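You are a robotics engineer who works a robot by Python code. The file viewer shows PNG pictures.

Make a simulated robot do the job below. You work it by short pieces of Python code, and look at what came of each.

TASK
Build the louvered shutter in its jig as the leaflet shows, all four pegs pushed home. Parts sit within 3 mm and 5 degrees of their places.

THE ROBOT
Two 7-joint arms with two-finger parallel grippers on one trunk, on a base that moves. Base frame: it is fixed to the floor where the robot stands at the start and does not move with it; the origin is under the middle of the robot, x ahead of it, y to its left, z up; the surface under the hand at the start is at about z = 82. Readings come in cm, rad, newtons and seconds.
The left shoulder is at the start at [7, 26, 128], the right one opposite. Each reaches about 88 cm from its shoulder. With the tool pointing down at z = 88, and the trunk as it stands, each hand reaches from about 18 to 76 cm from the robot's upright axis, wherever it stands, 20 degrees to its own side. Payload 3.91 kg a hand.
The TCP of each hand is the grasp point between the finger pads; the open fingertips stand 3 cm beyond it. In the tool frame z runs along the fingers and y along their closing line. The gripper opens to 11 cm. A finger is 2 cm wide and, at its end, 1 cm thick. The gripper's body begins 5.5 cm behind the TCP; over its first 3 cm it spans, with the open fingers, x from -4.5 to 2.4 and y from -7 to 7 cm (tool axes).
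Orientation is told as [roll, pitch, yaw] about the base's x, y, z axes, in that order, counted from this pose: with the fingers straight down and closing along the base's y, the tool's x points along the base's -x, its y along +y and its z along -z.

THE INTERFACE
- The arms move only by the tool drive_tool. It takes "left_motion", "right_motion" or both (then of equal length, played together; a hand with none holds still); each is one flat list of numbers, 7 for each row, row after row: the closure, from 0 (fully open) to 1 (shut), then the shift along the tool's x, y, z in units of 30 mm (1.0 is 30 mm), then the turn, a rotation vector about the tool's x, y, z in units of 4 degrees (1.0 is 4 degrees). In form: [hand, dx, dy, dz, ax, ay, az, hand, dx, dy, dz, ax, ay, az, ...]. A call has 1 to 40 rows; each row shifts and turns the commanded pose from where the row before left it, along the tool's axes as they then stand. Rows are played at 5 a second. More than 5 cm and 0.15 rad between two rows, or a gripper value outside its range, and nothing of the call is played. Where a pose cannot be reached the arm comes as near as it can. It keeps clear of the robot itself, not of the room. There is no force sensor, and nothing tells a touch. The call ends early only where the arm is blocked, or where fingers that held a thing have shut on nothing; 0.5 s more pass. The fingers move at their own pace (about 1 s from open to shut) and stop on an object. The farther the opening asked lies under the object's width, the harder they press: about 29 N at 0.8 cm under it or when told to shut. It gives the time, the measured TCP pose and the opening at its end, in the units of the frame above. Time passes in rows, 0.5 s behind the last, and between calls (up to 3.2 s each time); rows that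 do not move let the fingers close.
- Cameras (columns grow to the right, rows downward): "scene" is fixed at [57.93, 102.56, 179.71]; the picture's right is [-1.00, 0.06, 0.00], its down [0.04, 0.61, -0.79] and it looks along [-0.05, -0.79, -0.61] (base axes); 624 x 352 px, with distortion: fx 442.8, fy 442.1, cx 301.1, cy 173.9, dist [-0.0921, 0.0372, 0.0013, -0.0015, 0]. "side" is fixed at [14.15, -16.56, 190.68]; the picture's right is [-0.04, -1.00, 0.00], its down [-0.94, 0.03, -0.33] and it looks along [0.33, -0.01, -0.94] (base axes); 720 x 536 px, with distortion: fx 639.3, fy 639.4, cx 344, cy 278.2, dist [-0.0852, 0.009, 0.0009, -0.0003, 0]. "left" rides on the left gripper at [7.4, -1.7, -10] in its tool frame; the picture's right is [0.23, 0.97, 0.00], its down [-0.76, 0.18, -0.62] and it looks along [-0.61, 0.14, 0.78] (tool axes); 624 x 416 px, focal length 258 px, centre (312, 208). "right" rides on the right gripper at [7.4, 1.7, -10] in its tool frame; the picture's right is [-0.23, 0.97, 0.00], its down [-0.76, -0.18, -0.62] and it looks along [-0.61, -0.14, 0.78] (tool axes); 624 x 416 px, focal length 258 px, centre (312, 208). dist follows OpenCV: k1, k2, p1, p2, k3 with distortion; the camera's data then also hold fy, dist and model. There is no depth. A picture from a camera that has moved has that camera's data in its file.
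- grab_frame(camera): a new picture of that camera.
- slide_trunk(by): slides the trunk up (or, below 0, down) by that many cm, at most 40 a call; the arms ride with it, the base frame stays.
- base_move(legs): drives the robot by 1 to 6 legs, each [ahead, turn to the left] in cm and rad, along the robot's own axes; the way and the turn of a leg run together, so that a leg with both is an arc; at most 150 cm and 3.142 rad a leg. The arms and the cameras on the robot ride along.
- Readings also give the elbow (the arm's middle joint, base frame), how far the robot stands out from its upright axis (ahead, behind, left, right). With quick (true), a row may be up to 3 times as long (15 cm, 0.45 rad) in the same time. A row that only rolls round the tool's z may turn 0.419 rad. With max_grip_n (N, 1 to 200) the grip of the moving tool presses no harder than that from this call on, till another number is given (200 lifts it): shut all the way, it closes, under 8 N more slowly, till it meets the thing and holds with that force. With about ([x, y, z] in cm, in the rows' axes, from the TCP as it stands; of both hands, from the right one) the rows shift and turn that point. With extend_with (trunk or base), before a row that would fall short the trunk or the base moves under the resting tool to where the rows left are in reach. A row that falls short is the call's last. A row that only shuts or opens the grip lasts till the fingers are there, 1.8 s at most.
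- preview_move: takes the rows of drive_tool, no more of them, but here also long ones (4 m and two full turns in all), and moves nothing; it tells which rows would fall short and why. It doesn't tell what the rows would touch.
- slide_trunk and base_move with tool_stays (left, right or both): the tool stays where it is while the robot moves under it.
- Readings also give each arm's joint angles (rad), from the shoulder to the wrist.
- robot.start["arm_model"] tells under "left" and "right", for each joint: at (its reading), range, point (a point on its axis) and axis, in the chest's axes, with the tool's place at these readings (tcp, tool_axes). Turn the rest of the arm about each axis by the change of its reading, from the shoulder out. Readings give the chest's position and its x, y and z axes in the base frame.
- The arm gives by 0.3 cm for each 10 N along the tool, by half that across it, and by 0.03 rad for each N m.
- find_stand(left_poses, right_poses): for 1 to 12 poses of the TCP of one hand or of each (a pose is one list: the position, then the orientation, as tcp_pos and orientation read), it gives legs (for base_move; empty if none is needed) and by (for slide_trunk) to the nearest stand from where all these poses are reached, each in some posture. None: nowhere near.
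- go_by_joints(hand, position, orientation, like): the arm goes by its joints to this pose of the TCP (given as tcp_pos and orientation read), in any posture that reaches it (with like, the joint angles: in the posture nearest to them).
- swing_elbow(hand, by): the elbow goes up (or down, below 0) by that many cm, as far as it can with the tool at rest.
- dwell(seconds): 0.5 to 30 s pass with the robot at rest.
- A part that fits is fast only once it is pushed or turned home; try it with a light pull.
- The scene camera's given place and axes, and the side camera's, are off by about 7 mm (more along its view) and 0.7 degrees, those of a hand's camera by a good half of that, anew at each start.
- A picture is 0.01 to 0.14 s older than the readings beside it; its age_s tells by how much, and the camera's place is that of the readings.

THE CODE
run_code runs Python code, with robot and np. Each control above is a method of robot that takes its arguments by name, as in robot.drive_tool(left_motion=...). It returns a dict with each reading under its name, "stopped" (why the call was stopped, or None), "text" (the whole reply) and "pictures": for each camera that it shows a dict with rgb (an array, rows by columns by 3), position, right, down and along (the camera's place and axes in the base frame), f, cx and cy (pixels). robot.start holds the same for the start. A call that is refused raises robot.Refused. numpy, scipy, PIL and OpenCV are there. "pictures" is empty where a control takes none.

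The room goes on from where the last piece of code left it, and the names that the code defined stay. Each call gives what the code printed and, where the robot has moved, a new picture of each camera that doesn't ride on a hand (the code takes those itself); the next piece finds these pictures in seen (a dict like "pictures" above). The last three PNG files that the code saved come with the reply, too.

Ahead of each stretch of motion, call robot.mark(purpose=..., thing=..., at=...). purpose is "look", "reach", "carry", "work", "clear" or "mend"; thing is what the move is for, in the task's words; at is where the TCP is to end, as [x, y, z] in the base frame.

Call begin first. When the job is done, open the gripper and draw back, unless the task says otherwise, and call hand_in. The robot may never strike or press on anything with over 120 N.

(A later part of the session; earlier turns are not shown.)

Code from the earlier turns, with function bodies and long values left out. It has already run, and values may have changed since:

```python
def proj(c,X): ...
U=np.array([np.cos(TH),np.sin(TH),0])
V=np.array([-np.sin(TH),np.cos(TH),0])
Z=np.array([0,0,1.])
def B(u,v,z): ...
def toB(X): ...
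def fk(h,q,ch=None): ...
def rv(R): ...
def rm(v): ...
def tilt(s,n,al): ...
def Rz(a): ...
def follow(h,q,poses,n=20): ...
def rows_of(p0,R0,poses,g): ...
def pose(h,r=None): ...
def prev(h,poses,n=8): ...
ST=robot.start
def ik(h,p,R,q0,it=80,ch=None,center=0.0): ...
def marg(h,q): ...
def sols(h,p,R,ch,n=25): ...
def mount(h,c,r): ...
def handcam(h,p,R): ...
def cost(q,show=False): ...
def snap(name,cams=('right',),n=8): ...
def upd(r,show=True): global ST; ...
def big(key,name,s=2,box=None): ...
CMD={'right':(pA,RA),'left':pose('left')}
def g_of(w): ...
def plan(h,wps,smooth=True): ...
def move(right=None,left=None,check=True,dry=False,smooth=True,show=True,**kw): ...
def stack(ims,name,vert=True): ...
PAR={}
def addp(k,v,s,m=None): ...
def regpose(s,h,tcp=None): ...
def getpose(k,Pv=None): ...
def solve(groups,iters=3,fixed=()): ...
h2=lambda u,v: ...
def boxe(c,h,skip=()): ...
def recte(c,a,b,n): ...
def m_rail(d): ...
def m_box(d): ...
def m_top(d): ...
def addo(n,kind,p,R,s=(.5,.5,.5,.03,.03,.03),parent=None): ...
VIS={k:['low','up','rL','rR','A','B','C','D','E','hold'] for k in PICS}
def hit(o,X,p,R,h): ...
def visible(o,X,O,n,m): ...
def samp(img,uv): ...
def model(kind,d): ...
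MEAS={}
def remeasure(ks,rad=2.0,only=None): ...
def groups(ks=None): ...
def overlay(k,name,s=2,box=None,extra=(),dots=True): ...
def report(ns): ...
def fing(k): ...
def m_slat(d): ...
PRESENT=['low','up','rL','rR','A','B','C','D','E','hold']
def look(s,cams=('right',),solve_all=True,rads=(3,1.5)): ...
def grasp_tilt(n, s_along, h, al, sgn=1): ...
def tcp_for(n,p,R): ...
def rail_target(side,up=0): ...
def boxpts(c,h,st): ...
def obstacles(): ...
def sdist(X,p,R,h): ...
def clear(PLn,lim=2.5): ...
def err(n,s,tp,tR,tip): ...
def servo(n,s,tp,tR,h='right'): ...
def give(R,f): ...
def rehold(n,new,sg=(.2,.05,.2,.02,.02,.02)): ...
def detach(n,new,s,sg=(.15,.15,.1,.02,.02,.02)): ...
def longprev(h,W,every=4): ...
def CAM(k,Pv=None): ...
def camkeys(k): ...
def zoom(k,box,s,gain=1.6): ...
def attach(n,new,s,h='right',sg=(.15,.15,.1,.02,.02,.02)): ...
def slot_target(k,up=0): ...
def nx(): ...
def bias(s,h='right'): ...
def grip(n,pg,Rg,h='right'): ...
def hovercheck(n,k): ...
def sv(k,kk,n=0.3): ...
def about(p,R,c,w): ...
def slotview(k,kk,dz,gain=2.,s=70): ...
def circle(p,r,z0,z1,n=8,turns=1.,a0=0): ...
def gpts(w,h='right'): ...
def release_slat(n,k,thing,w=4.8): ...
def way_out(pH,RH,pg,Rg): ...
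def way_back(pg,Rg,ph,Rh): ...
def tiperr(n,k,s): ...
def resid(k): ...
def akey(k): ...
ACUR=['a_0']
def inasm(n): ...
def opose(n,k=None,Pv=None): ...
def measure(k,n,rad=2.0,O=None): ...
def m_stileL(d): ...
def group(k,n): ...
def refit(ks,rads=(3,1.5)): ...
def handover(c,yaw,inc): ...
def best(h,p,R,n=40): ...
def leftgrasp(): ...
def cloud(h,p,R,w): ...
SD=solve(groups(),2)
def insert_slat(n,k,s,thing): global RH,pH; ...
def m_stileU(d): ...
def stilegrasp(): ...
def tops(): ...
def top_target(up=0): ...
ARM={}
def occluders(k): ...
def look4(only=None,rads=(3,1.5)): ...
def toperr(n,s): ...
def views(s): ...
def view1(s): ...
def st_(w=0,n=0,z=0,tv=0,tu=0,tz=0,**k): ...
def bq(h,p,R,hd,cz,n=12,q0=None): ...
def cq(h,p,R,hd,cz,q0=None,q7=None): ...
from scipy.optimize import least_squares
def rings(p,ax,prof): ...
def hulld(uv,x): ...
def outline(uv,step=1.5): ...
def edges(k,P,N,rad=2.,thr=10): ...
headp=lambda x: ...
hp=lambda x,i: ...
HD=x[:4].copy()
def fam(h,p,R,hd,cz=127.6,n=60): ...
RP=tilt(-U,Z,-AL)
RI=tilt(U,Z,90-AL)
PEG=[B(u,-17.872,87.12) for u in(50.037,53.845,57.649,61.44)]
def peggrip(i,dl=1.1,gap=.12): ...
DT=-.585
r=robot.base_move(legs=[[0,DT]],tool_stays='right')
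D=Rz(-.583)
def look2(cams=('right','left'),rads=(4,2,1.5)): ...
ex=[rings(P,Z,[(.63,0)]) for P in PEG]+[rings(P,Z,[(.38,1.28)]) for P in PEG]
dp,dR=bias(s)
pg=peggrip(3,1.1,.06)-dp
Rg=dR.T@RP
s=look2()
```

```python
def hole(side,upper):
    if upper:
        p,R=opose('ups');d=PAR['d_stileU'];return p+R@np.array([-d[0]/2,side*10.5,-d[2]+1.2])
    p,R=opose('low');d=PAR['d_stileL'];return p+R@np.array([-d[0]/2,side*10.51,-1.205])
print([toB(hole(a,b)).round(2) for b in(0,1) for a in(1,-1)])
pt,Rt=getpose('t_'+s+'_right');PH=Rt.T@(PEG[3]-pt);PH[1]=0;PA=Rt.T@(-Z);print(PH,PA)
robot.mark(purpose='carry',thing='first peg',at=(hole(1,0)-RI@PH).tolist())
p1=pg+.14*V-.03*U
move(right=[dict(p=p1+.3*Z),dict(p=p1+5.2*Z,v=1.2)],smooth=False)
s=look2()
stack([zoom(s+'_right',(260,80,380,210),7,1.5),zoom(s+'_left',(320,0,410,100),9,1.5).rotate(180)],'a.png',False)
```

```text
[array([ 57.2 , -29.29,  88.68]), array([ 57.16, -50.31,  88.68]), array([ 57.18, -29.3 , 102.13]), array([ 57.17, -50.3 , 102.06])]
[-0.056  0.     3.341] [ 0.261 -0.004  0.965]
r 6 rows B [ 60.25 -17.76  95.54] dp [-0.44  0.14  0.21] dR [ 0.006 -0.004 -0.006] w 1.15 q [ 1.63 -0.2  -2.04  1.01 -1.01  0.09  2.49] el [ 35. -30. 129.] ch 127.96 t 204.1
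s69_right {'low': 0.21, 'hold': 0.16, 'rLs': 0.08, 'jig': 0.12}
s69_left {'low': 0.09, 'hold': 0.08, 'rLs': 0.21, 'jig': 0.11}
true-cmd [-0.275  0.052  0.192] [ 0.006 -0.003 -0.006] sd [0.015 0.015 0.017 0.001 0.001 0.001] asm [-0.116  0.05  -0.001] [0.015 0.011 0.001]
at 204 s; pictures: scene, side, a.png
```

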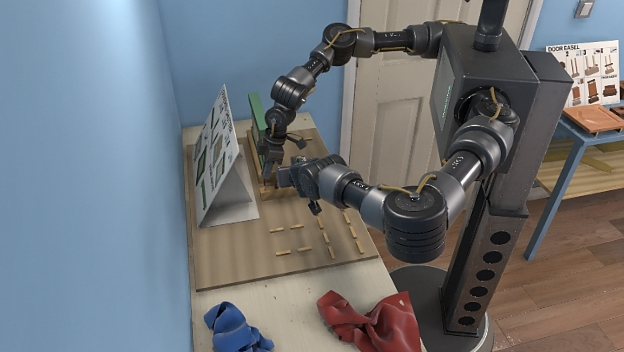

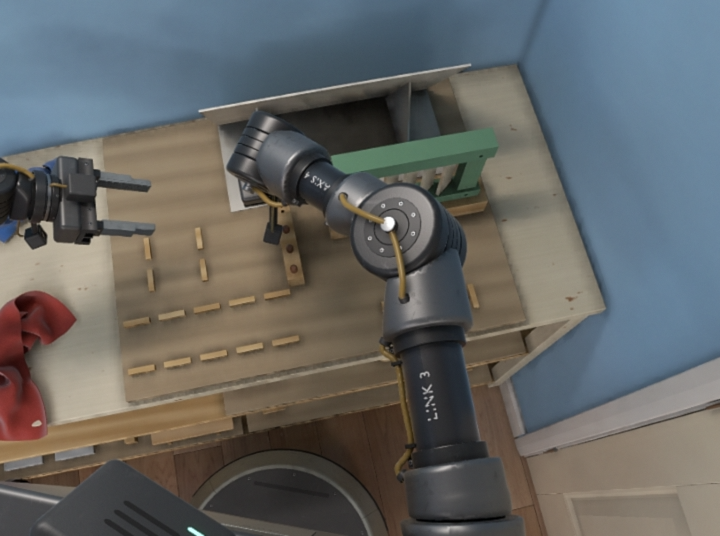

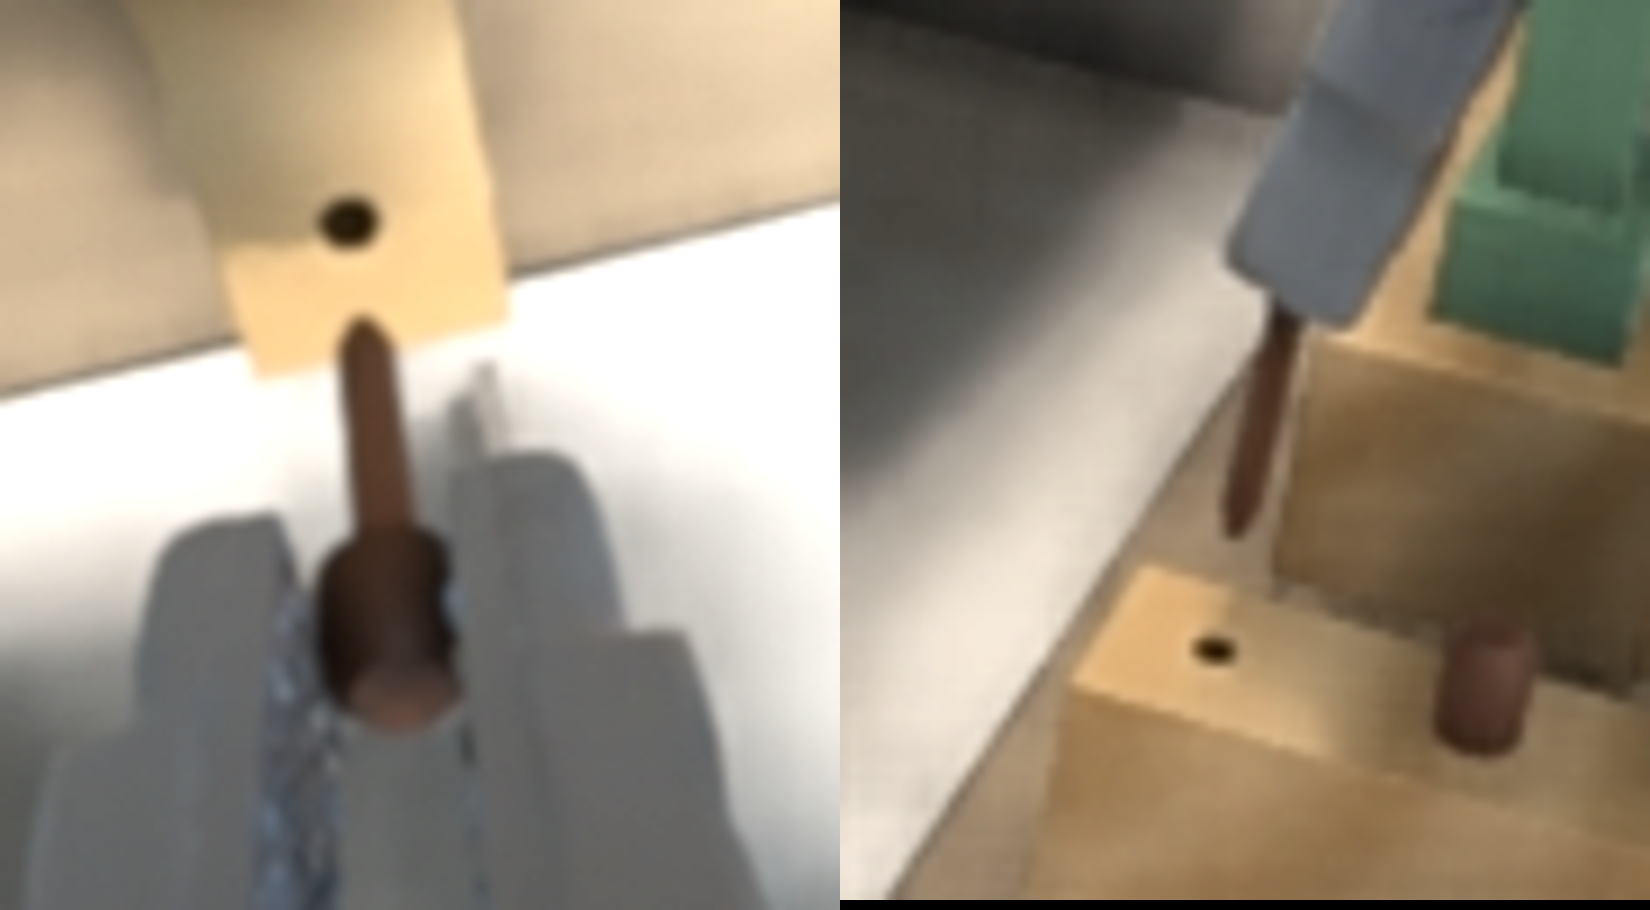

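```python
SH=np.array([.25,3.0,.1,3.5])
def pegfit(s,cams=('right','left'),shape=False,show=True):
    global PH,PA,SH
    pt,Rt=getpose('t_'+s+'_right');ks=[s+'_'+c for c in cams];C={k:CAM(k) for k in ks}
    x0=np.r_[PH,PA[:2],SH];sg=np.r_[.1,.05,.06,.05,.02,[.05,.3,.05,.3] if shape else [.02,.01,.01,.01]]
    def geo(x):
        a=np.r_[x[3:5],np.sqrt(1-x[3:5]@x[3:5])];p=pt+Rt@x[:3];a=Rt@a
        return rings(p,a,[(x[5],0),(x[5],x[6]),(x[7],x[8])]),rings(p,-a,headp(HD)),p,a
    x=x0.copy()
    for rad in(3,1.5,1.2):
        S,H,p,a=geo(x);E=[]
        for k in ks:
            P,N=outline(proj(C[k],S),1.);b=proj(C[k],np.array([p+(1.7 if 'right' in k else 1.)*a,p+3.5*a]));m=(P-b[0])@(b[1]-b[0])>0
            E.append((k,0,edges(k,P[m],N[m],rad)))
            if 'right' in k:
                P,N=outline(proj(C[k],H),1.);d=(b[1]-b[0])/np.linalg.norm(b[1]-b[0]);m=((N@d>.6)&(hulld(proj(C[k],S),P)>1.2)&(P[:,0]<P[:,0].max()-5))|((N@d<-.85)&(P[:,0]<P[:,0].max()-6))
                E.append((k,1,edges(k,P[m],N[m],rad)))
        def f(x):
            g=geo(x);return np.concatenate([hulld(proj(C[k],g[j]),e)/.3 for k,j,e in E if len(e)]+[(x-x0)/sg])
        x=least_squares(f,x,loss='soft_l1').x
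    PH=x[:3].copy();PA=np.r_[x[3:5],np.sqrt(1-x[3:5]@x[3:5])]
    if shape: SH=x[5:].copy()
    print('peg',PH.round(3),PA.round(3),x[5:].round(3),'rms px',round(f(x)[:-9].std()*.3,2),[len(e) for _,_,e in E])
    return E
def pegdraw(s):
    pt,Rt=getpose('t_'+s+'_right');p=pt+Rt@PH;a=Rt@PA
    return [rings(p,a,[q]) for q in[(SH[0],0),(SH[0],SH[1]),(SH[2],SH[3]),(HD[0],0),(HD[2],-HD[3])]]
def pview(s,extra=(),name='a.png',cams=('right','left')):
    pt,Rt=getpose('t_'+s+'_right');ims=[]
    for c in cams:
        x,y=proj(CAM(s+'_'+c),pt+Rt@(PH+2.5*PA))[0].round().astype(int);r=55 if c=='right' else 36
        I=overlay(s+'_'+c,None,6 if c=='right' else 9,(x-r,y-r,x+r,y+r),extra=pegdraw(s)+list(extra));ims.append(I.rotate(180) if c=='left' else I)
    stack(ims,name,False)
pegfit(s,shape=True);pview(s,[rings(PEG[3],Z,[(.3,0)])])
pI=hole(1,0)-4.7*U-RI@PH;print(toB(pI))
W=[dict(p=B(54,-18.5,97),R=RP@Rz(.25),v=3),dict(p=B(48,-26,94.5),R=tilt(U,Z,58)@Rz(-.6),a=.145),dict(p=pI,R=RI)]
print([toB(w['R'][:,0]) for w in W]);longprev('right',W,3);PL=move(right=W,dry=True);clear(PL,5)
```

```text
peg [-0.1   -0.019  3.344] [ 0.236 -0.004  0.972] [0.262 3.177 0.113 3.582] rms px 0.14 [43, 18, 44]
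[ 49.297 -29.306  89.645]
[array([-0.936,  0.247, -0.251]), array([0.437, 0.565, 0.7  ]), array([0.259, 0.   , 0.966])]
26 rows right hand would fall short: row 6, 7, 8, 9, 10, 11, 12, 13, 14, 15, 16, 17, 18, 19, 20 (row 6: joint 5, 7 at its end (1 is at the shoulder); short by 0.4 cm and 0.105 rad; another posture of the arm reaches the last pose; with extend_with the robot looks for a place from which the rows are in reach)
0 [ 60. -18.  96.] [ 1.63 -0.17 -2.01  1.06 -1.04  0.05  2.54] 0.0 [ 35. -31. 129.]
3 [ 54. -19.  97.] [ 1.59  0.   -1.8   1.42 -1.2  -0.2   2.94] 0.0 [ 34. -38. 128.]
6 [ 53. -20.  96.] [ 1.18  0.13 -1.2   1.49 -1.47 -0.7   3.  ] 0.111 [ 30. -41. 115.]
9 [ 52. -21.  96.] [ 0.75  0.09 -0.69  1.66 -1.47 -1.21  3.  ] 0.164 [ 23. -38. 102.]
12 [ 51. -23.  96.] [ 0.37 -0.21 -0.18  1.86 -1.03 -1.6   2.39] 0.0 [ 15. -25.  95.]
15 [ 50. -24.  95.] [ 0.33  0.05 -0.47  1.97 -0.54 -1.41  2.65] 0.0 [ 11. -33.  93.]
18 [ 49. -25.  95.] [ 0.23  0.13 -0.6   2.02  0.06 -1.23  2.59] 0.0 [  7. -34.  92.]
21 [ 48. -27.  93.] [ 0.04 -0.05 -0.33  1.99 -0.04 -0.94  2.71] 0.0 [  2. -26.  90.]
24 [ 49. -29.  90.] [-0.03 -0.19 -0.04  1.84 -0.3  -0.58  2.96] 0.0 [  2. -21.  91.]
25 [ 49. -29.  90.] [-0.03 -0.23  0.02  1.81 -0.36 -0.53  2.99] 0.0 [  2. -19.  91.]
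26 rows; right hand would fall short: row 6, 7, 8, 9, 10, 11, 12, 13, 14, 15, 16, 17, 18, 19, 20 (row 6: joint 5, 7 at its end (1 is at the shoulder); short by 0.4 cm and 0.105 rad; another posture of the arm reaches the last pose; with extend_with the robot looks for a place from which the rows are in reach)
right clear {('body', 'rLs'): (3.5, 2), ('body', 'ups'): (1.95, 2), ('fing', 'jig'): (3.7, 25), ('body', 'board'): (3.2, 25), ('body', 'bearer'): (2.46, 25), ('fing', 'board'): (4.38, 25), ('fing', 'low'): (4.75, 25)}
at 204 s; pictures: scene, side, a.png
```

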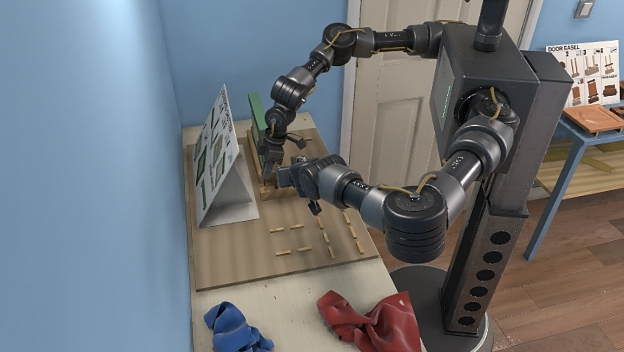

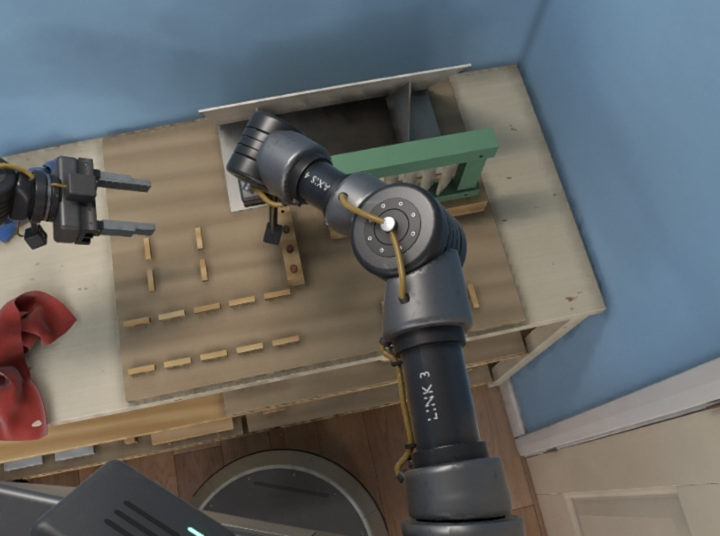

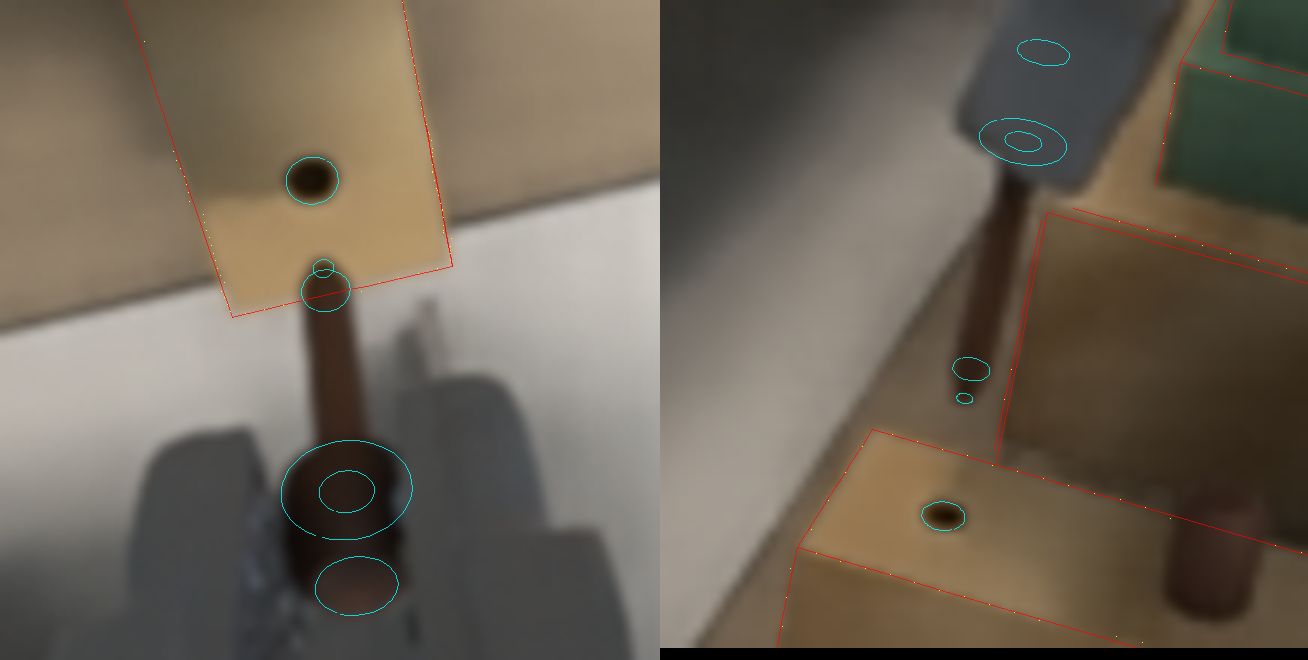

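```python
def pegpose(side,upper,d):
    ax=opose('low')[1][:,0].copy();ax[2]=0;ax/=np.linalg.norm(ax)
    R=rm(np.cross(RI@PA,ax))@RI;return hole(side,upper)-d*ax-R@PH,R
pI,R_=pegpose(1,0,4.7)
W=[dict(p=B(54,-18,97),R=tilt(-U,Z,-20)@Rz(-.35),v=3),dict(p=B(47.5,-26.5,94),R=tilt(U,Z,60)@Rz(.6),a=.145),dict(p=pI,R=R_)]
print([toB(w['R'][:,0]) for w in W]);longprev('right',W,3);PL=move(right=W,dry=True);clear(PL,5)
```

```text
[array([-0.883, -0.343, -0.321]), array([ 0.413, -0.565,  0.715]), array([ 0.236, -0.001,  0.972])]
25 rows every row is in reach
0 [ 60. -18.  96.] [ 1.63 -0.16 -2.02  1.09 -1.02  0.04  2.46] 0.0 [ 35. -32. 129.]
3 [ 54. -18.  97.] [ 1.69 -0.02 -2.    1.53 -1.01 -0.21  2.34] 0.0 [ 34. -37. 131.]
6 [ 53. -20.  96.] [ 1.71  0.03 -2.08  1.7  -0.9  -0.4   2.  ] 0.0 [ 33. -39. 132.]
9 [ 51. -21.  96.] [ 1.71  0.08 -2.15  1.83 -0.82 -0.61  1.61] 0.0 [ 32. -41. 131.]
12 [ 50. -23.  95.] [ 1.65  0.16 -2.16  1.92 -0.75 -0.85  1.13] 0.0 [ 31. -44. 129.]
15 [ 49. -25.  95.] [ 1.57  0.27 -2.19  1.99 -0.54 -1.07  0.49] 0.0 [ 29. -47. 126.]
18 [ 48. -26.  94.] [ 1.52  0.34 -2.4   2.03  0.27 -1.2  -0.57] 0.0 [ 27. -50. 124.]
21 [ 48. -28.  92.] [ 1.15  0.45 -2.24  1.9   1.   -1.01 -1.83] 0.0 [ 21. -51. 112.]
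24 [ 49. -29.  90.] [ 0.96  0.47 -2.1   1.73  1.09 -0.77 -2.26] 0.0 [ 18. -50. 107.]
25 rows; every row is in reach
right clear {('body', 'rLs'): (3.98, 0), ('body', 'ups'): (3.16, 0), ('body', 'bearer'): (2.25, 24), ('body', 'board'): (2.98, 24), ('fing', 'jig'): (3.69, 24), ('fing', 'board'): (4.37, 24), ('fing', 'low'): (4.77, 24)}
at 204 s; pictures: scene, side
```

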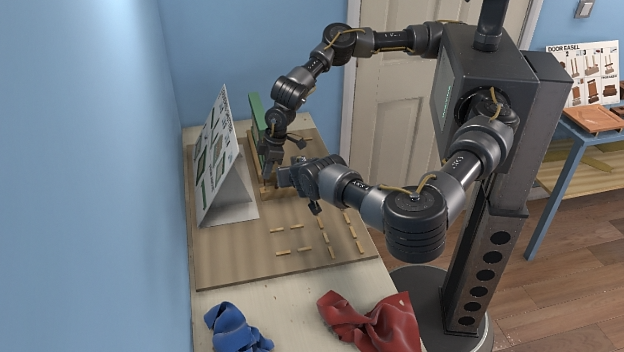

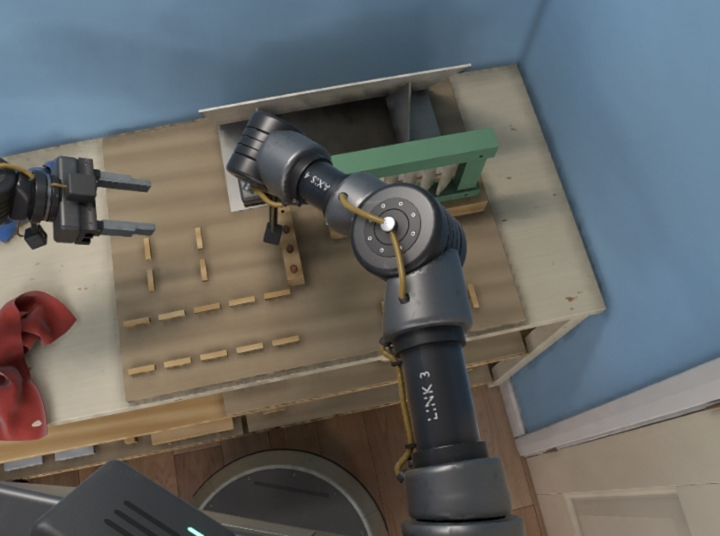

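```python
W=[dict(p=B(54.5,-18,98),R=tilt(-U,Z,-20)@Rz(-.35),v=2.5),dict(p=B(46.8,-26.5,94.5),R=tilt(U,Z,60)@Rz(.6),a=.145),dict(p=pI+.2*Z,R=R_,a=.12)]
move(right=W)
s=look2(('right','left','side'));pegfit(s)
def pegerr(s,side,upper):
    pt,Rt=getpose('t_'+s+'_right');h=hole(side,upper);print('tip',toB(pt+Rt@(PH+SH[3]*PA)-h),'head',toB(pt+Rt@PH-h))
pegerr(s,1,0);pview(s,[rings(hole(1,0),U,[(.3,0)])]);overlay(s+'_right','b.png',2);overlay(s+'_left',None,2).rotate(180).save('c.png')
```

```text
r 26 rows B [ 49.01 -29.22  90.04] dp [-0.27  0.05  0.27] dR [ 0.003 -0.005 -0.005] w 1.15 q [ 1.13  0.35 -2.44  1.72  1.31 -0.9  -2.15] el [ 23. -49. 111.] ch 128.0 t 209.7
s70_right {'low': 0.09, 'hold': 0.06, 'rLs': 0.18, 'jig': 0.09}
s70_left {'low': 0.13, 'hold': 0.08, 'rLs': 0.25, 'jig': 0.22, 'ups': 0.13}
s70_side {'low': 0.17, 'hold': 0.06, 'rLs': 0.15, 'rRs': 0.04, 'jig': 0.12, 'ups': 0.09}
true-cmd [-0.339  0.085  0.233] [ 0.002 -0.006 -0.007] sd [0.017 0.016 0.024 0.001 0.001 0.   ] asm [-0.089  0.042 -0.001] [0.01  0.008 0.001]
peg [-0.156 -0.023  3.442] [0.272 0.002 0.962] [0.28  3.177 0.144 3.585] rms px 0.38 [31, 15, 23]
tip [-1.397  0.031  0.529] head [-4.975  0.085  0.377]
at 210 s; pictures: scene, side, a.png, b.png, c.png
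```

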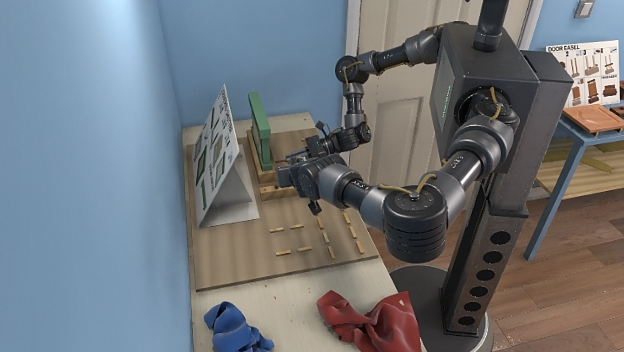

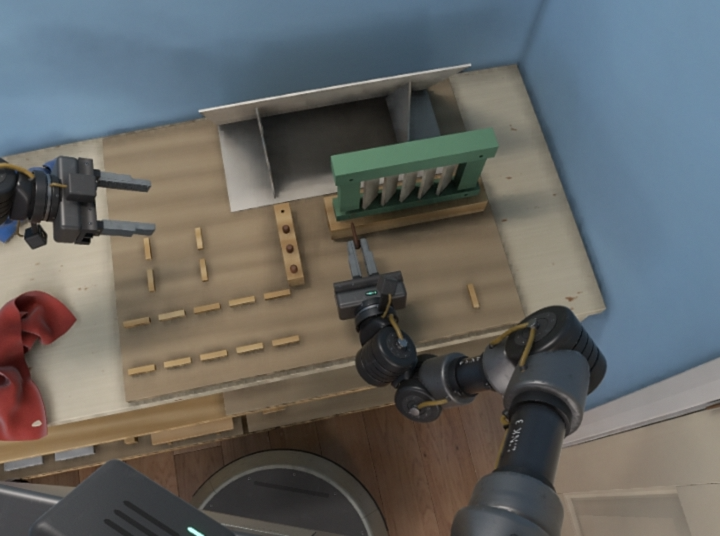

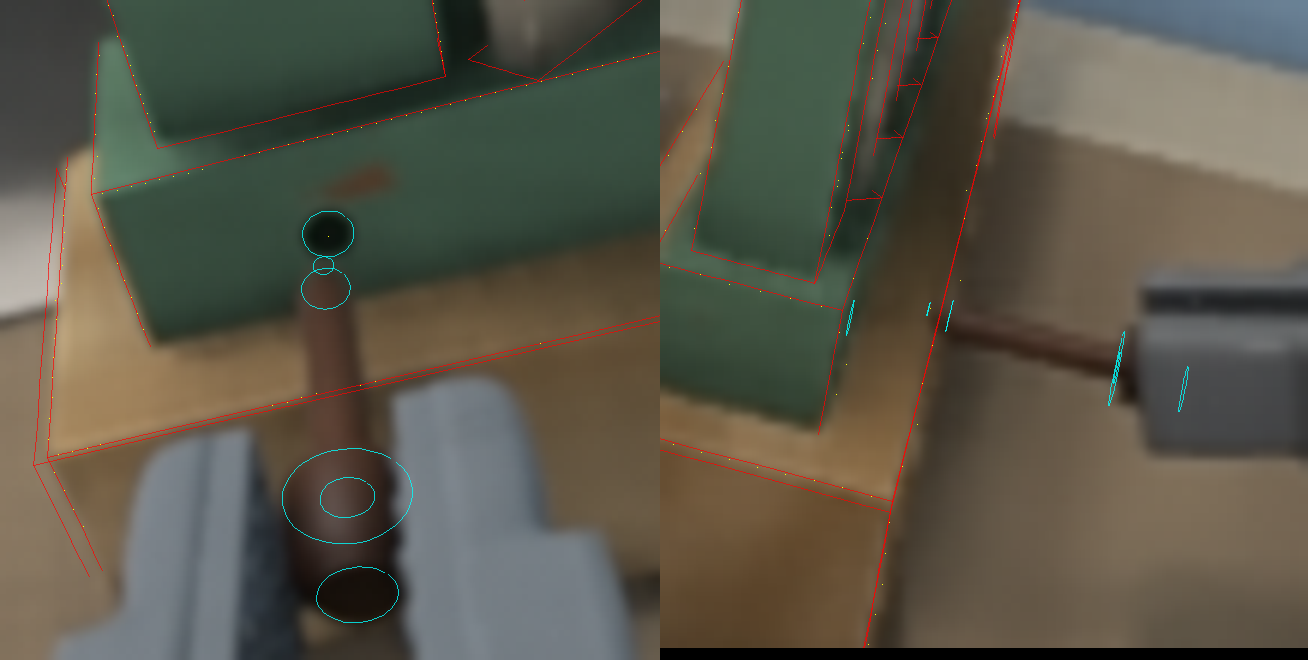

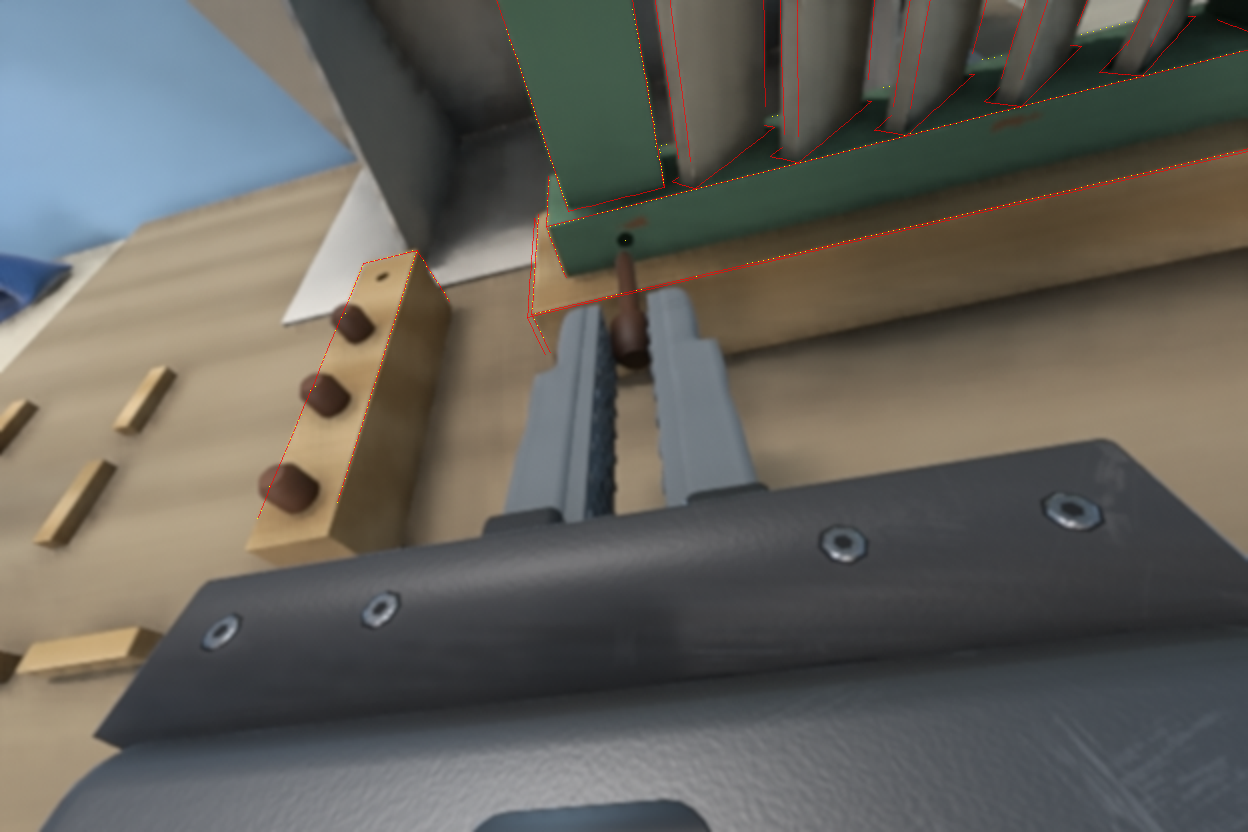

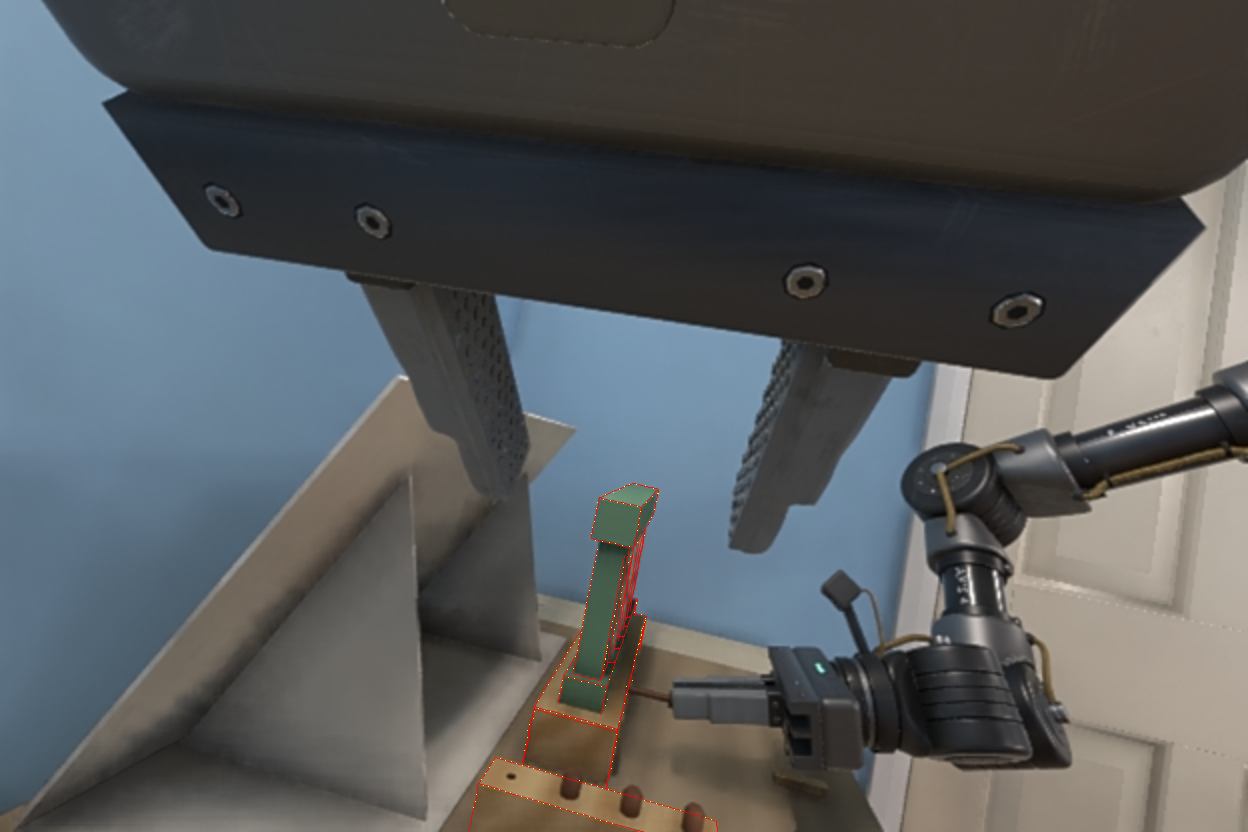

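```python
PH=np.array([-.1,-.019,3.35]);PA=np.array([.239,-.003,.971])
def pcmd(s,side,upper,d):
    dp,dR=BI;p,R=pegpose(side,upper,d);return dict(p=p-dp,R=dR.T@R)
BI=bias(s)
robot.mark(purpose='work',thing='first peg',at=pegpose(1,0,0)[0].tolist())
move(right=[dict(pcmd(s,1,0,4.3),n=2),dict(pcmd(s,1,0,3.7),n=2)],smooth=False)
s=look2();pegerr(s,1,0);pview(s,[rings(hole(1,0),U,[(.3,0)])])
zoom(s+'_right',(280,100,350,190),10,1.8).save('b.png')
```

```text
r 4 rows B [ 50.26 -29.26  89.32] dp [-0.38  0.12 -0.03] dR [ 0.008 -0.004 -0.006] w 1.15 q [ 1.09  0.4  -2.3   1.7   1.14 -0.84 -2.11] el [ 21. -49. 109.] ch 127.9 t 211.0
s71_right {'low': 0.12, 'hold': 0.07, 'rLs': 0.25, 'jig': 0.1}
s71_left {'low': 0.14, 'hold': 0.08, 'rLs': 0.19, 'jig': 0.2, 'ups': 0.1}
true-cmd [-0.367  0.139  0.149] [ 0.008 -0.005 -0.006] sd [0.017 0.017 0.024 0.001 0.001 0.001] asm [-0.09   0.035 -0.   ] [0.015 0.01  0.001]
tip [-0.146  0.072 -0.085] head [-3.728  0.074 -0.081]
at 211 s; pictures: scene, side, a.png, b.png
```

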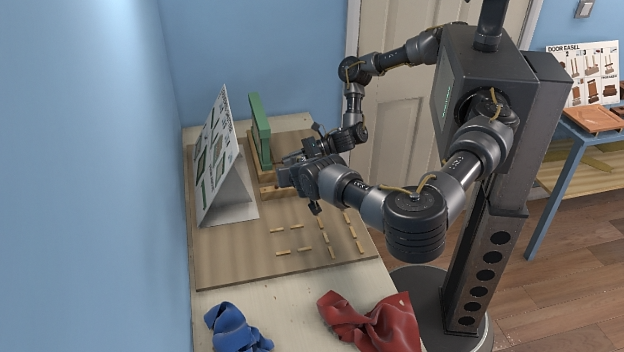

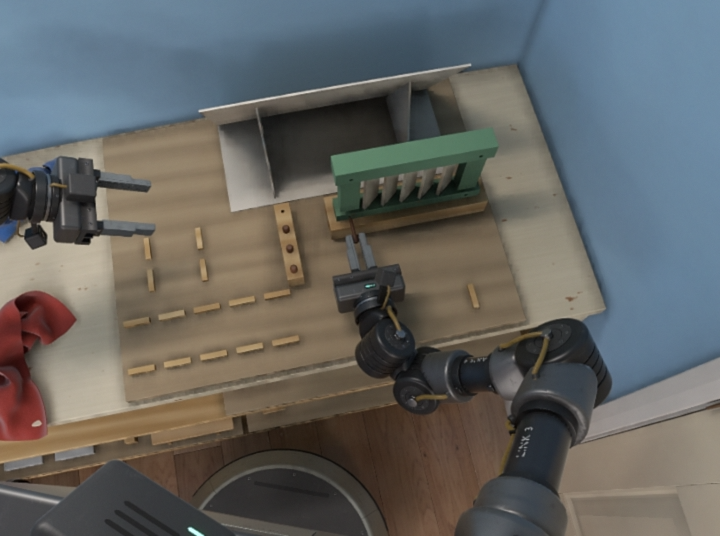

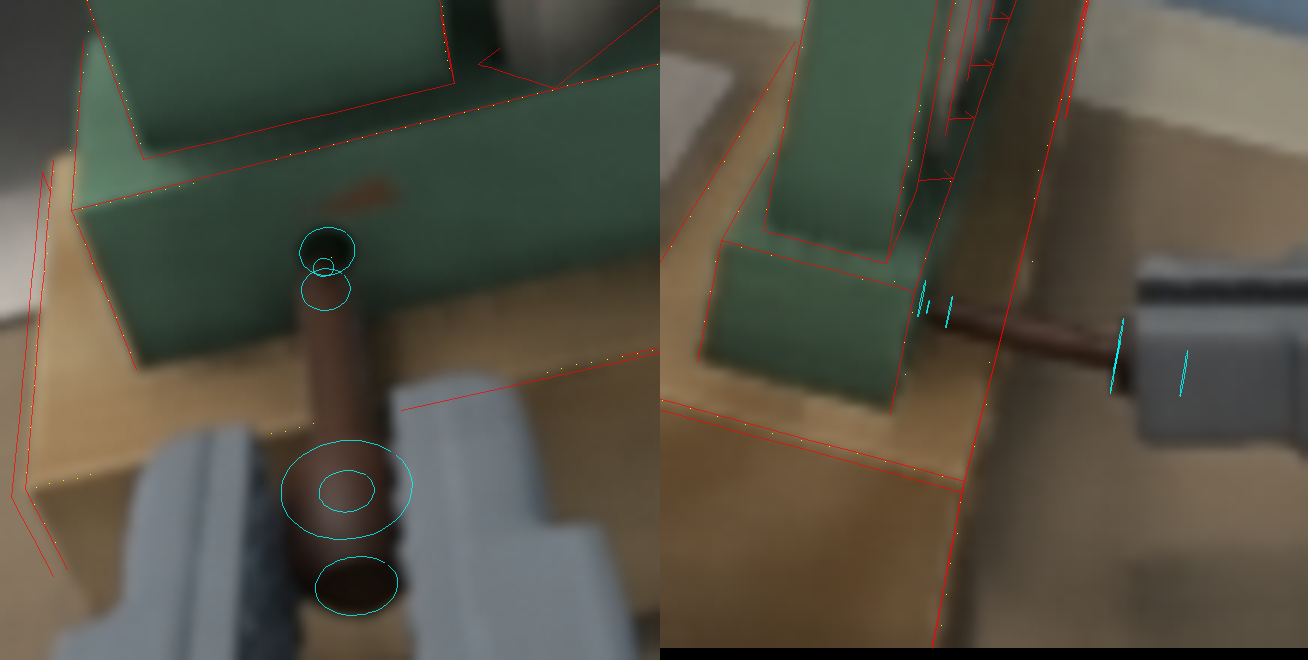

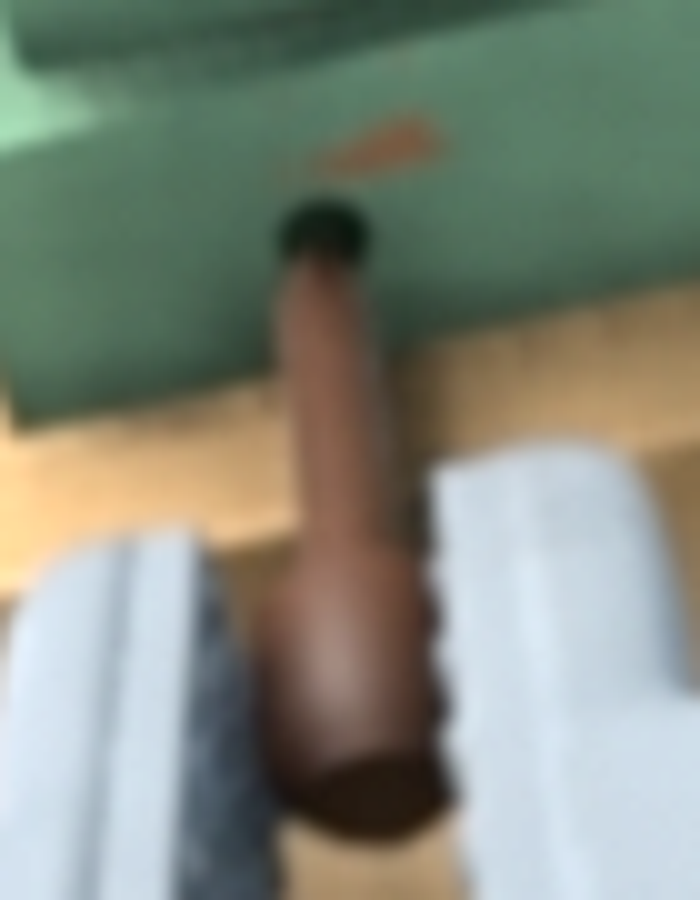

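```python
BI=bias(s)
move(right=[dict(pcmd(s,1,0,3.6),n=1),dict(pcmd(s,1,0,1.6),n=6)],smooth=False)
s=look2();pegerr(s,1,0);pview(s,[rings(hole(1,0),U,[(.3,0)])])
```

```text
r 7 rows B [ 52.21 -29.38  89.61] dp [-0.55  0.07  0.19] dR [ 0.005  0.001 -0.004] w 1.15 q [ 1.03  0.42 -2.13  1.64  0.97 -0.79 -2.1 ] el [ 20. -50. 108.] ch 127.98 t 212.7
s72_right {'low': 0.12, 'hold': 0.1, 'rLs': 0.22, 'jig': 0.09}
s72_left {'low': 0.11, 'hold': 0.08, 'rLs': 0.25, 'jig': 0.23, 'ups': 0.13}
true-cmd [-0.433  0.113  0.186] [ 0.005 -0.002 -0.004] sd [0.017 0.017 0.021 0.001 0.001 0.001] asm [-0.077  0.029 -0.   ] [0.015 0.011 0.001]
tip [ 1.901 -0.008  0.021] head [-1.681 -0.012  0.031]
at 213 s; pictures: scene, side, a.png
```

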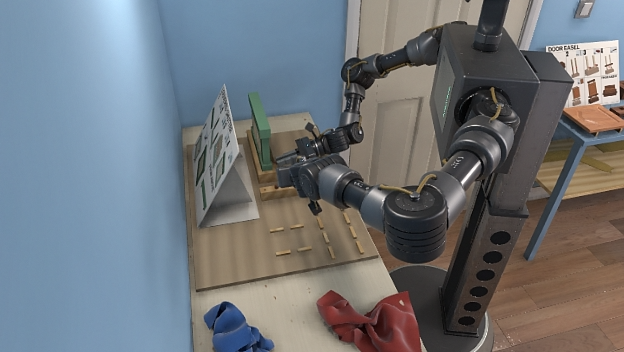

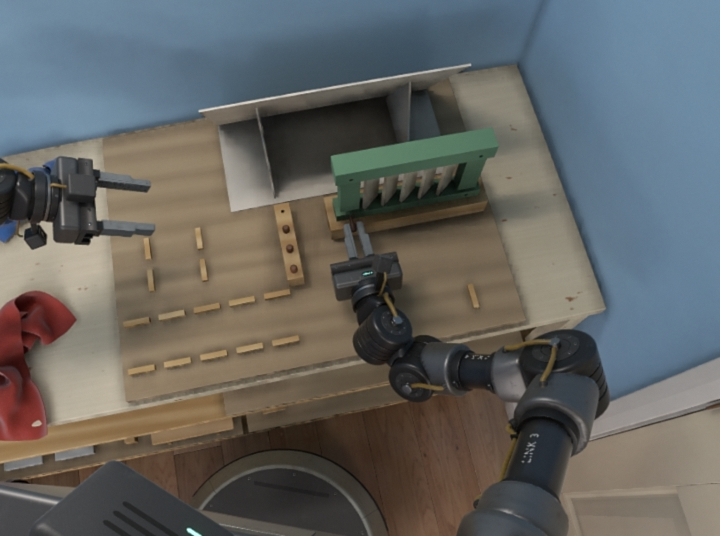

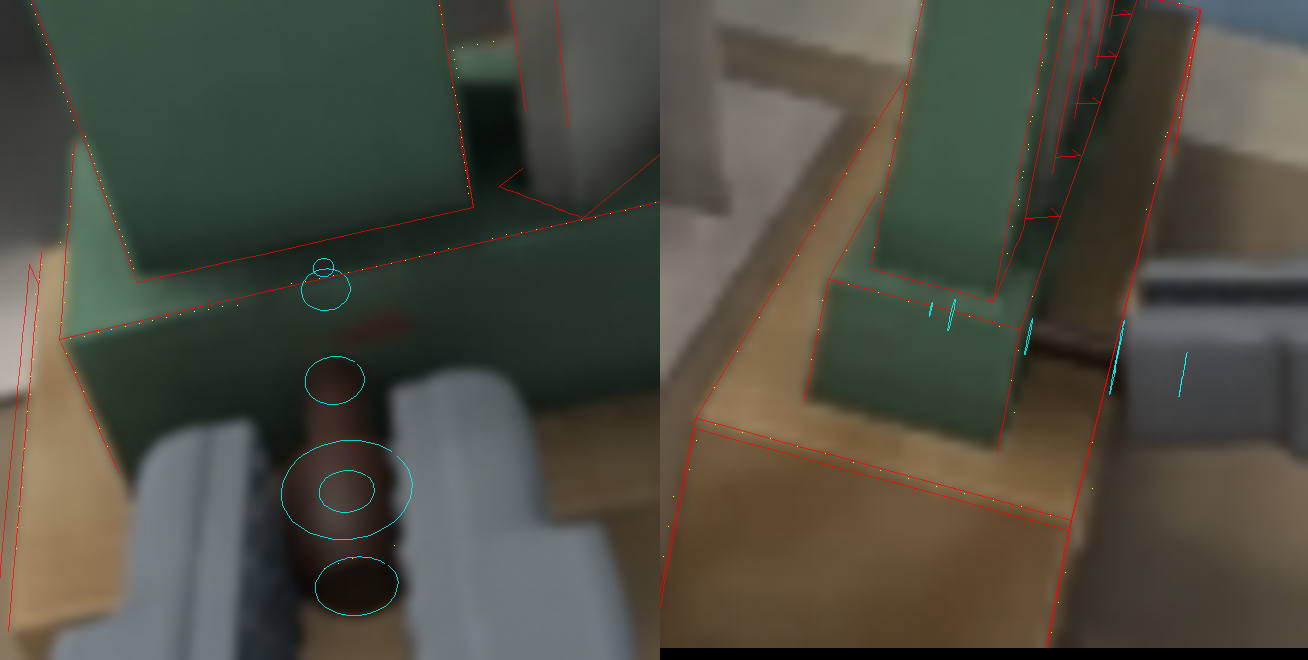

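```python
BI=bias(s)
move(right=[dict(pcmd(s,1,0,-.25),n=6)],smooth=False)
s=look2();pegerr(s,1,0);pview(s,[rings(hole(1,0),U,[(.3,0)])]);overlay(s+'_left',None,6,(270,20,370,190)).rotate(180).save('b.png');zoom(s+'_right',(280,120,350,200),10,2.5).save('c.png')
```

```text
r 6 rows B [ 54.06 -29.33  89.69] dp [-0.63  0.1   0.31] dR [ 0.003  0.004 -0.002] w 1.15 q [ 1.04  0.41 -2.1   1.59  0.9  -0.78 -2.03] el [ 21. -49. 109.] ch 127.88 t 214.2
s73_right {'low': 0.14, 'hold': 0.08, 'rLs': 0.19, 'jig': 0.12}
s73_left {'low': 0.14, 'hold': 0.1, 'rLs': 0.22, 'jig': 0.23, 'ups': 0.12}
true-cmd [-0.665  0.084  0.277] [ 0.003  0.003 -0.004] sd [0.016 0.016 0.019 0.001 0.001 0.001] asm [-0.013  0.003 -0.004] [0.014 0.011 0.001]
tip [ 3.488 -0.018  0.059] head [-0.094 -0.014  0.076]
at 214 s; pictures: scene, side, a.png, b.png, c.png
```

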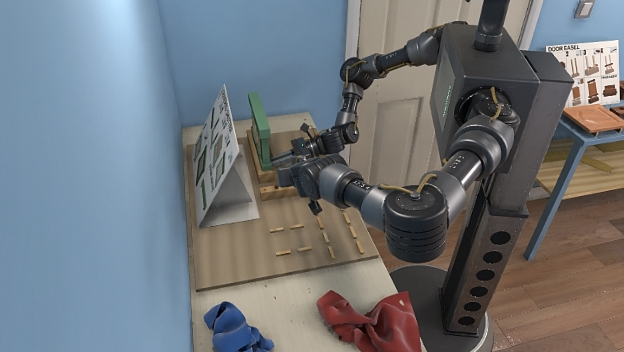

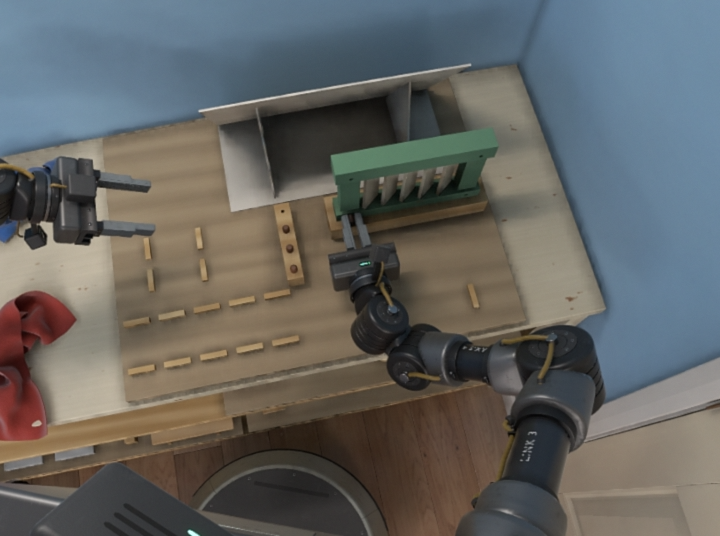

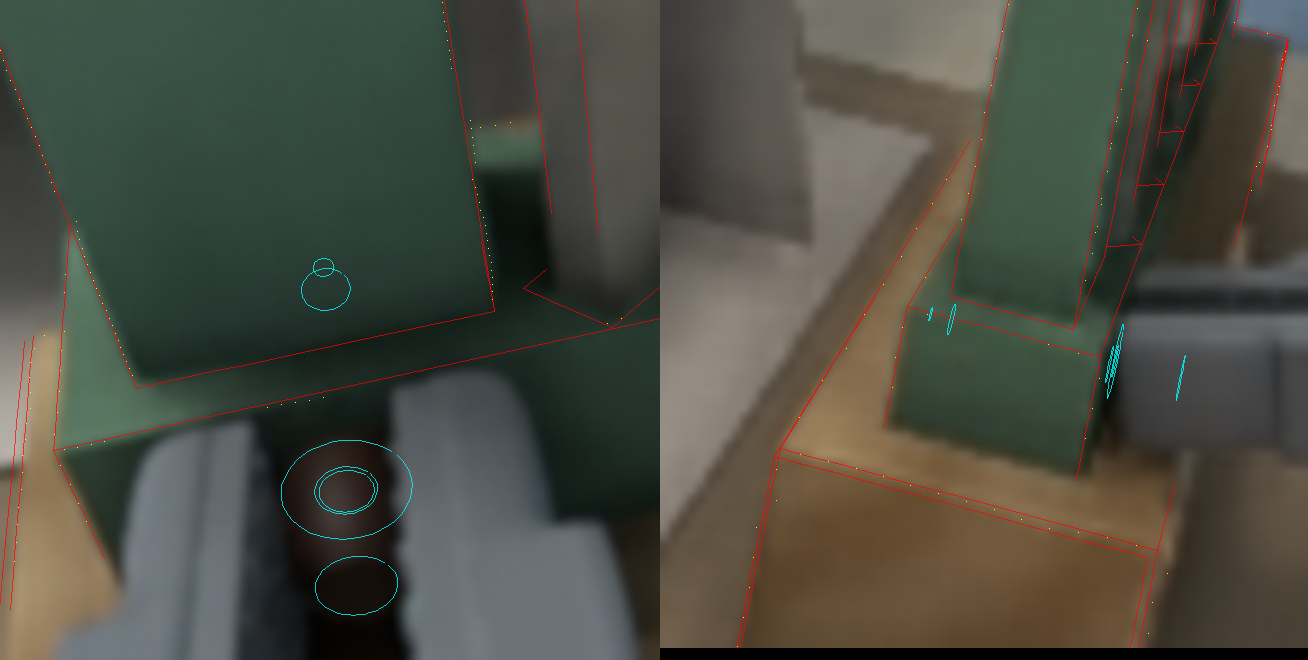

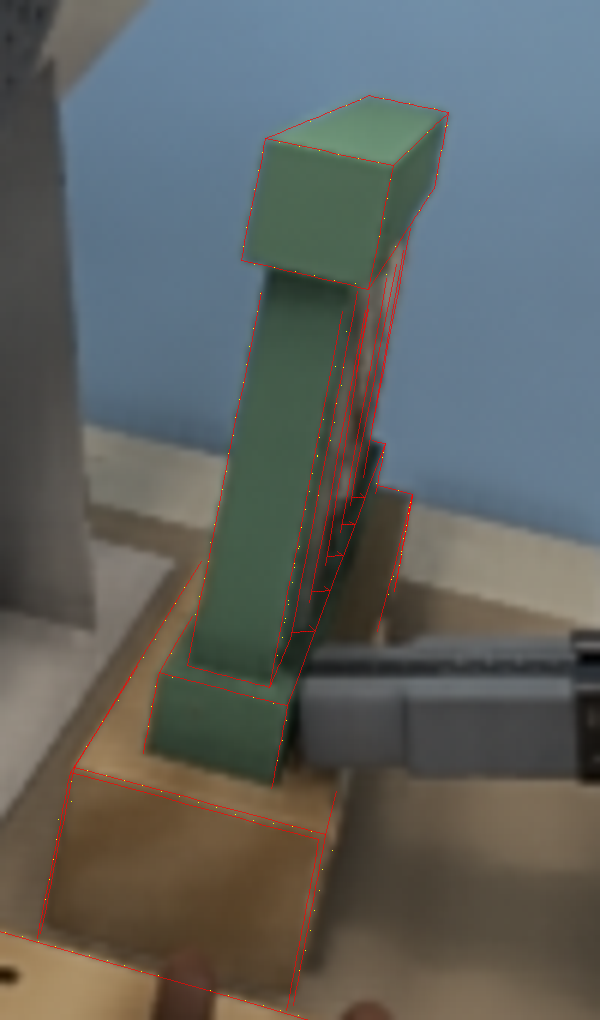

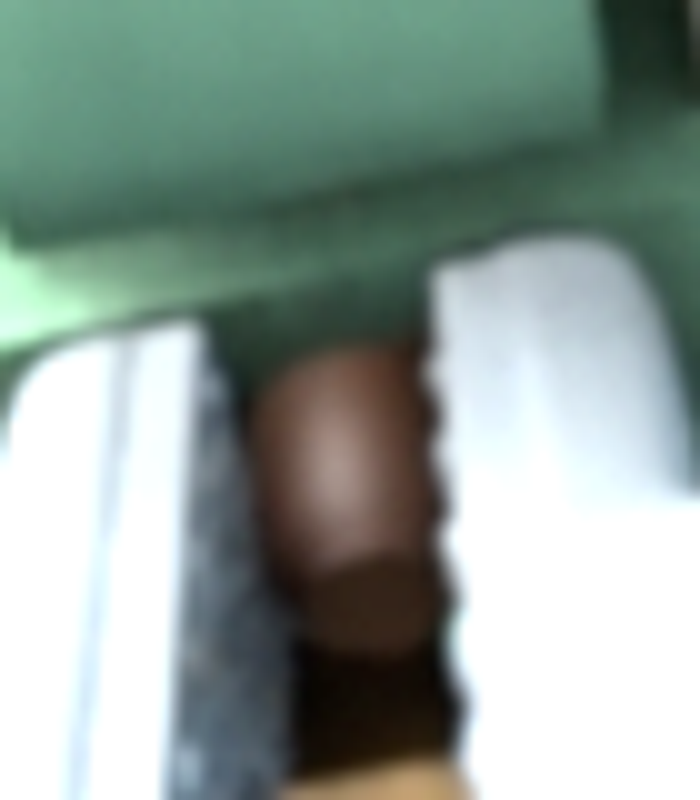

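```python
pc=CMD['right'][0]
move(right=[dict(p=pc+.35*U-.12*Z,n=2)],smooth=False)
s=look2();pegerr(s,1,0);pview(s,[rings(hole(1,0),U,[(.3,0)])]);overlay(s+'_left',None,6,(270,20,370,190)).rotate(180).save('b.png');zoom(s+'_right',(280,120,350,200),10,2.5).save('c.png')
```

```text
r 2 rows B [ 54.07 -29.33  89.69] dp [-0.97  0.1   0.43] dR [ 0.003  0.004 -0.002] w 1.15 q [ 1.04  0.4  -2.1   1.59  0.89 -0.78 -2.03] el [ 21. -49. 109.] ch 128.04 t 214.9
s74_right {'low': 0.13, 'hold': 0.06, 'rLs': 0.22, 'jig': 0.13}
s74_left {'low': 0.17, 'hold': 0.1, 'rLs': 0.17, 'jig': 0.23, 'ups': 0.13}
true-cmd [-1.003  0.09   0.391] [ 0.003  0.002 -0.003] sd [0.016 0.016 0.019 0.001 0.001 0.001] asm [-0.013  0.006 -0.004] [0.013 0.011 0.001]
tip [ 3.497 -0.011  0.056] head [-0.085 -0.009  0.072]
at 215 s; pictures: scene, side, a.png, b.png, c.png
```

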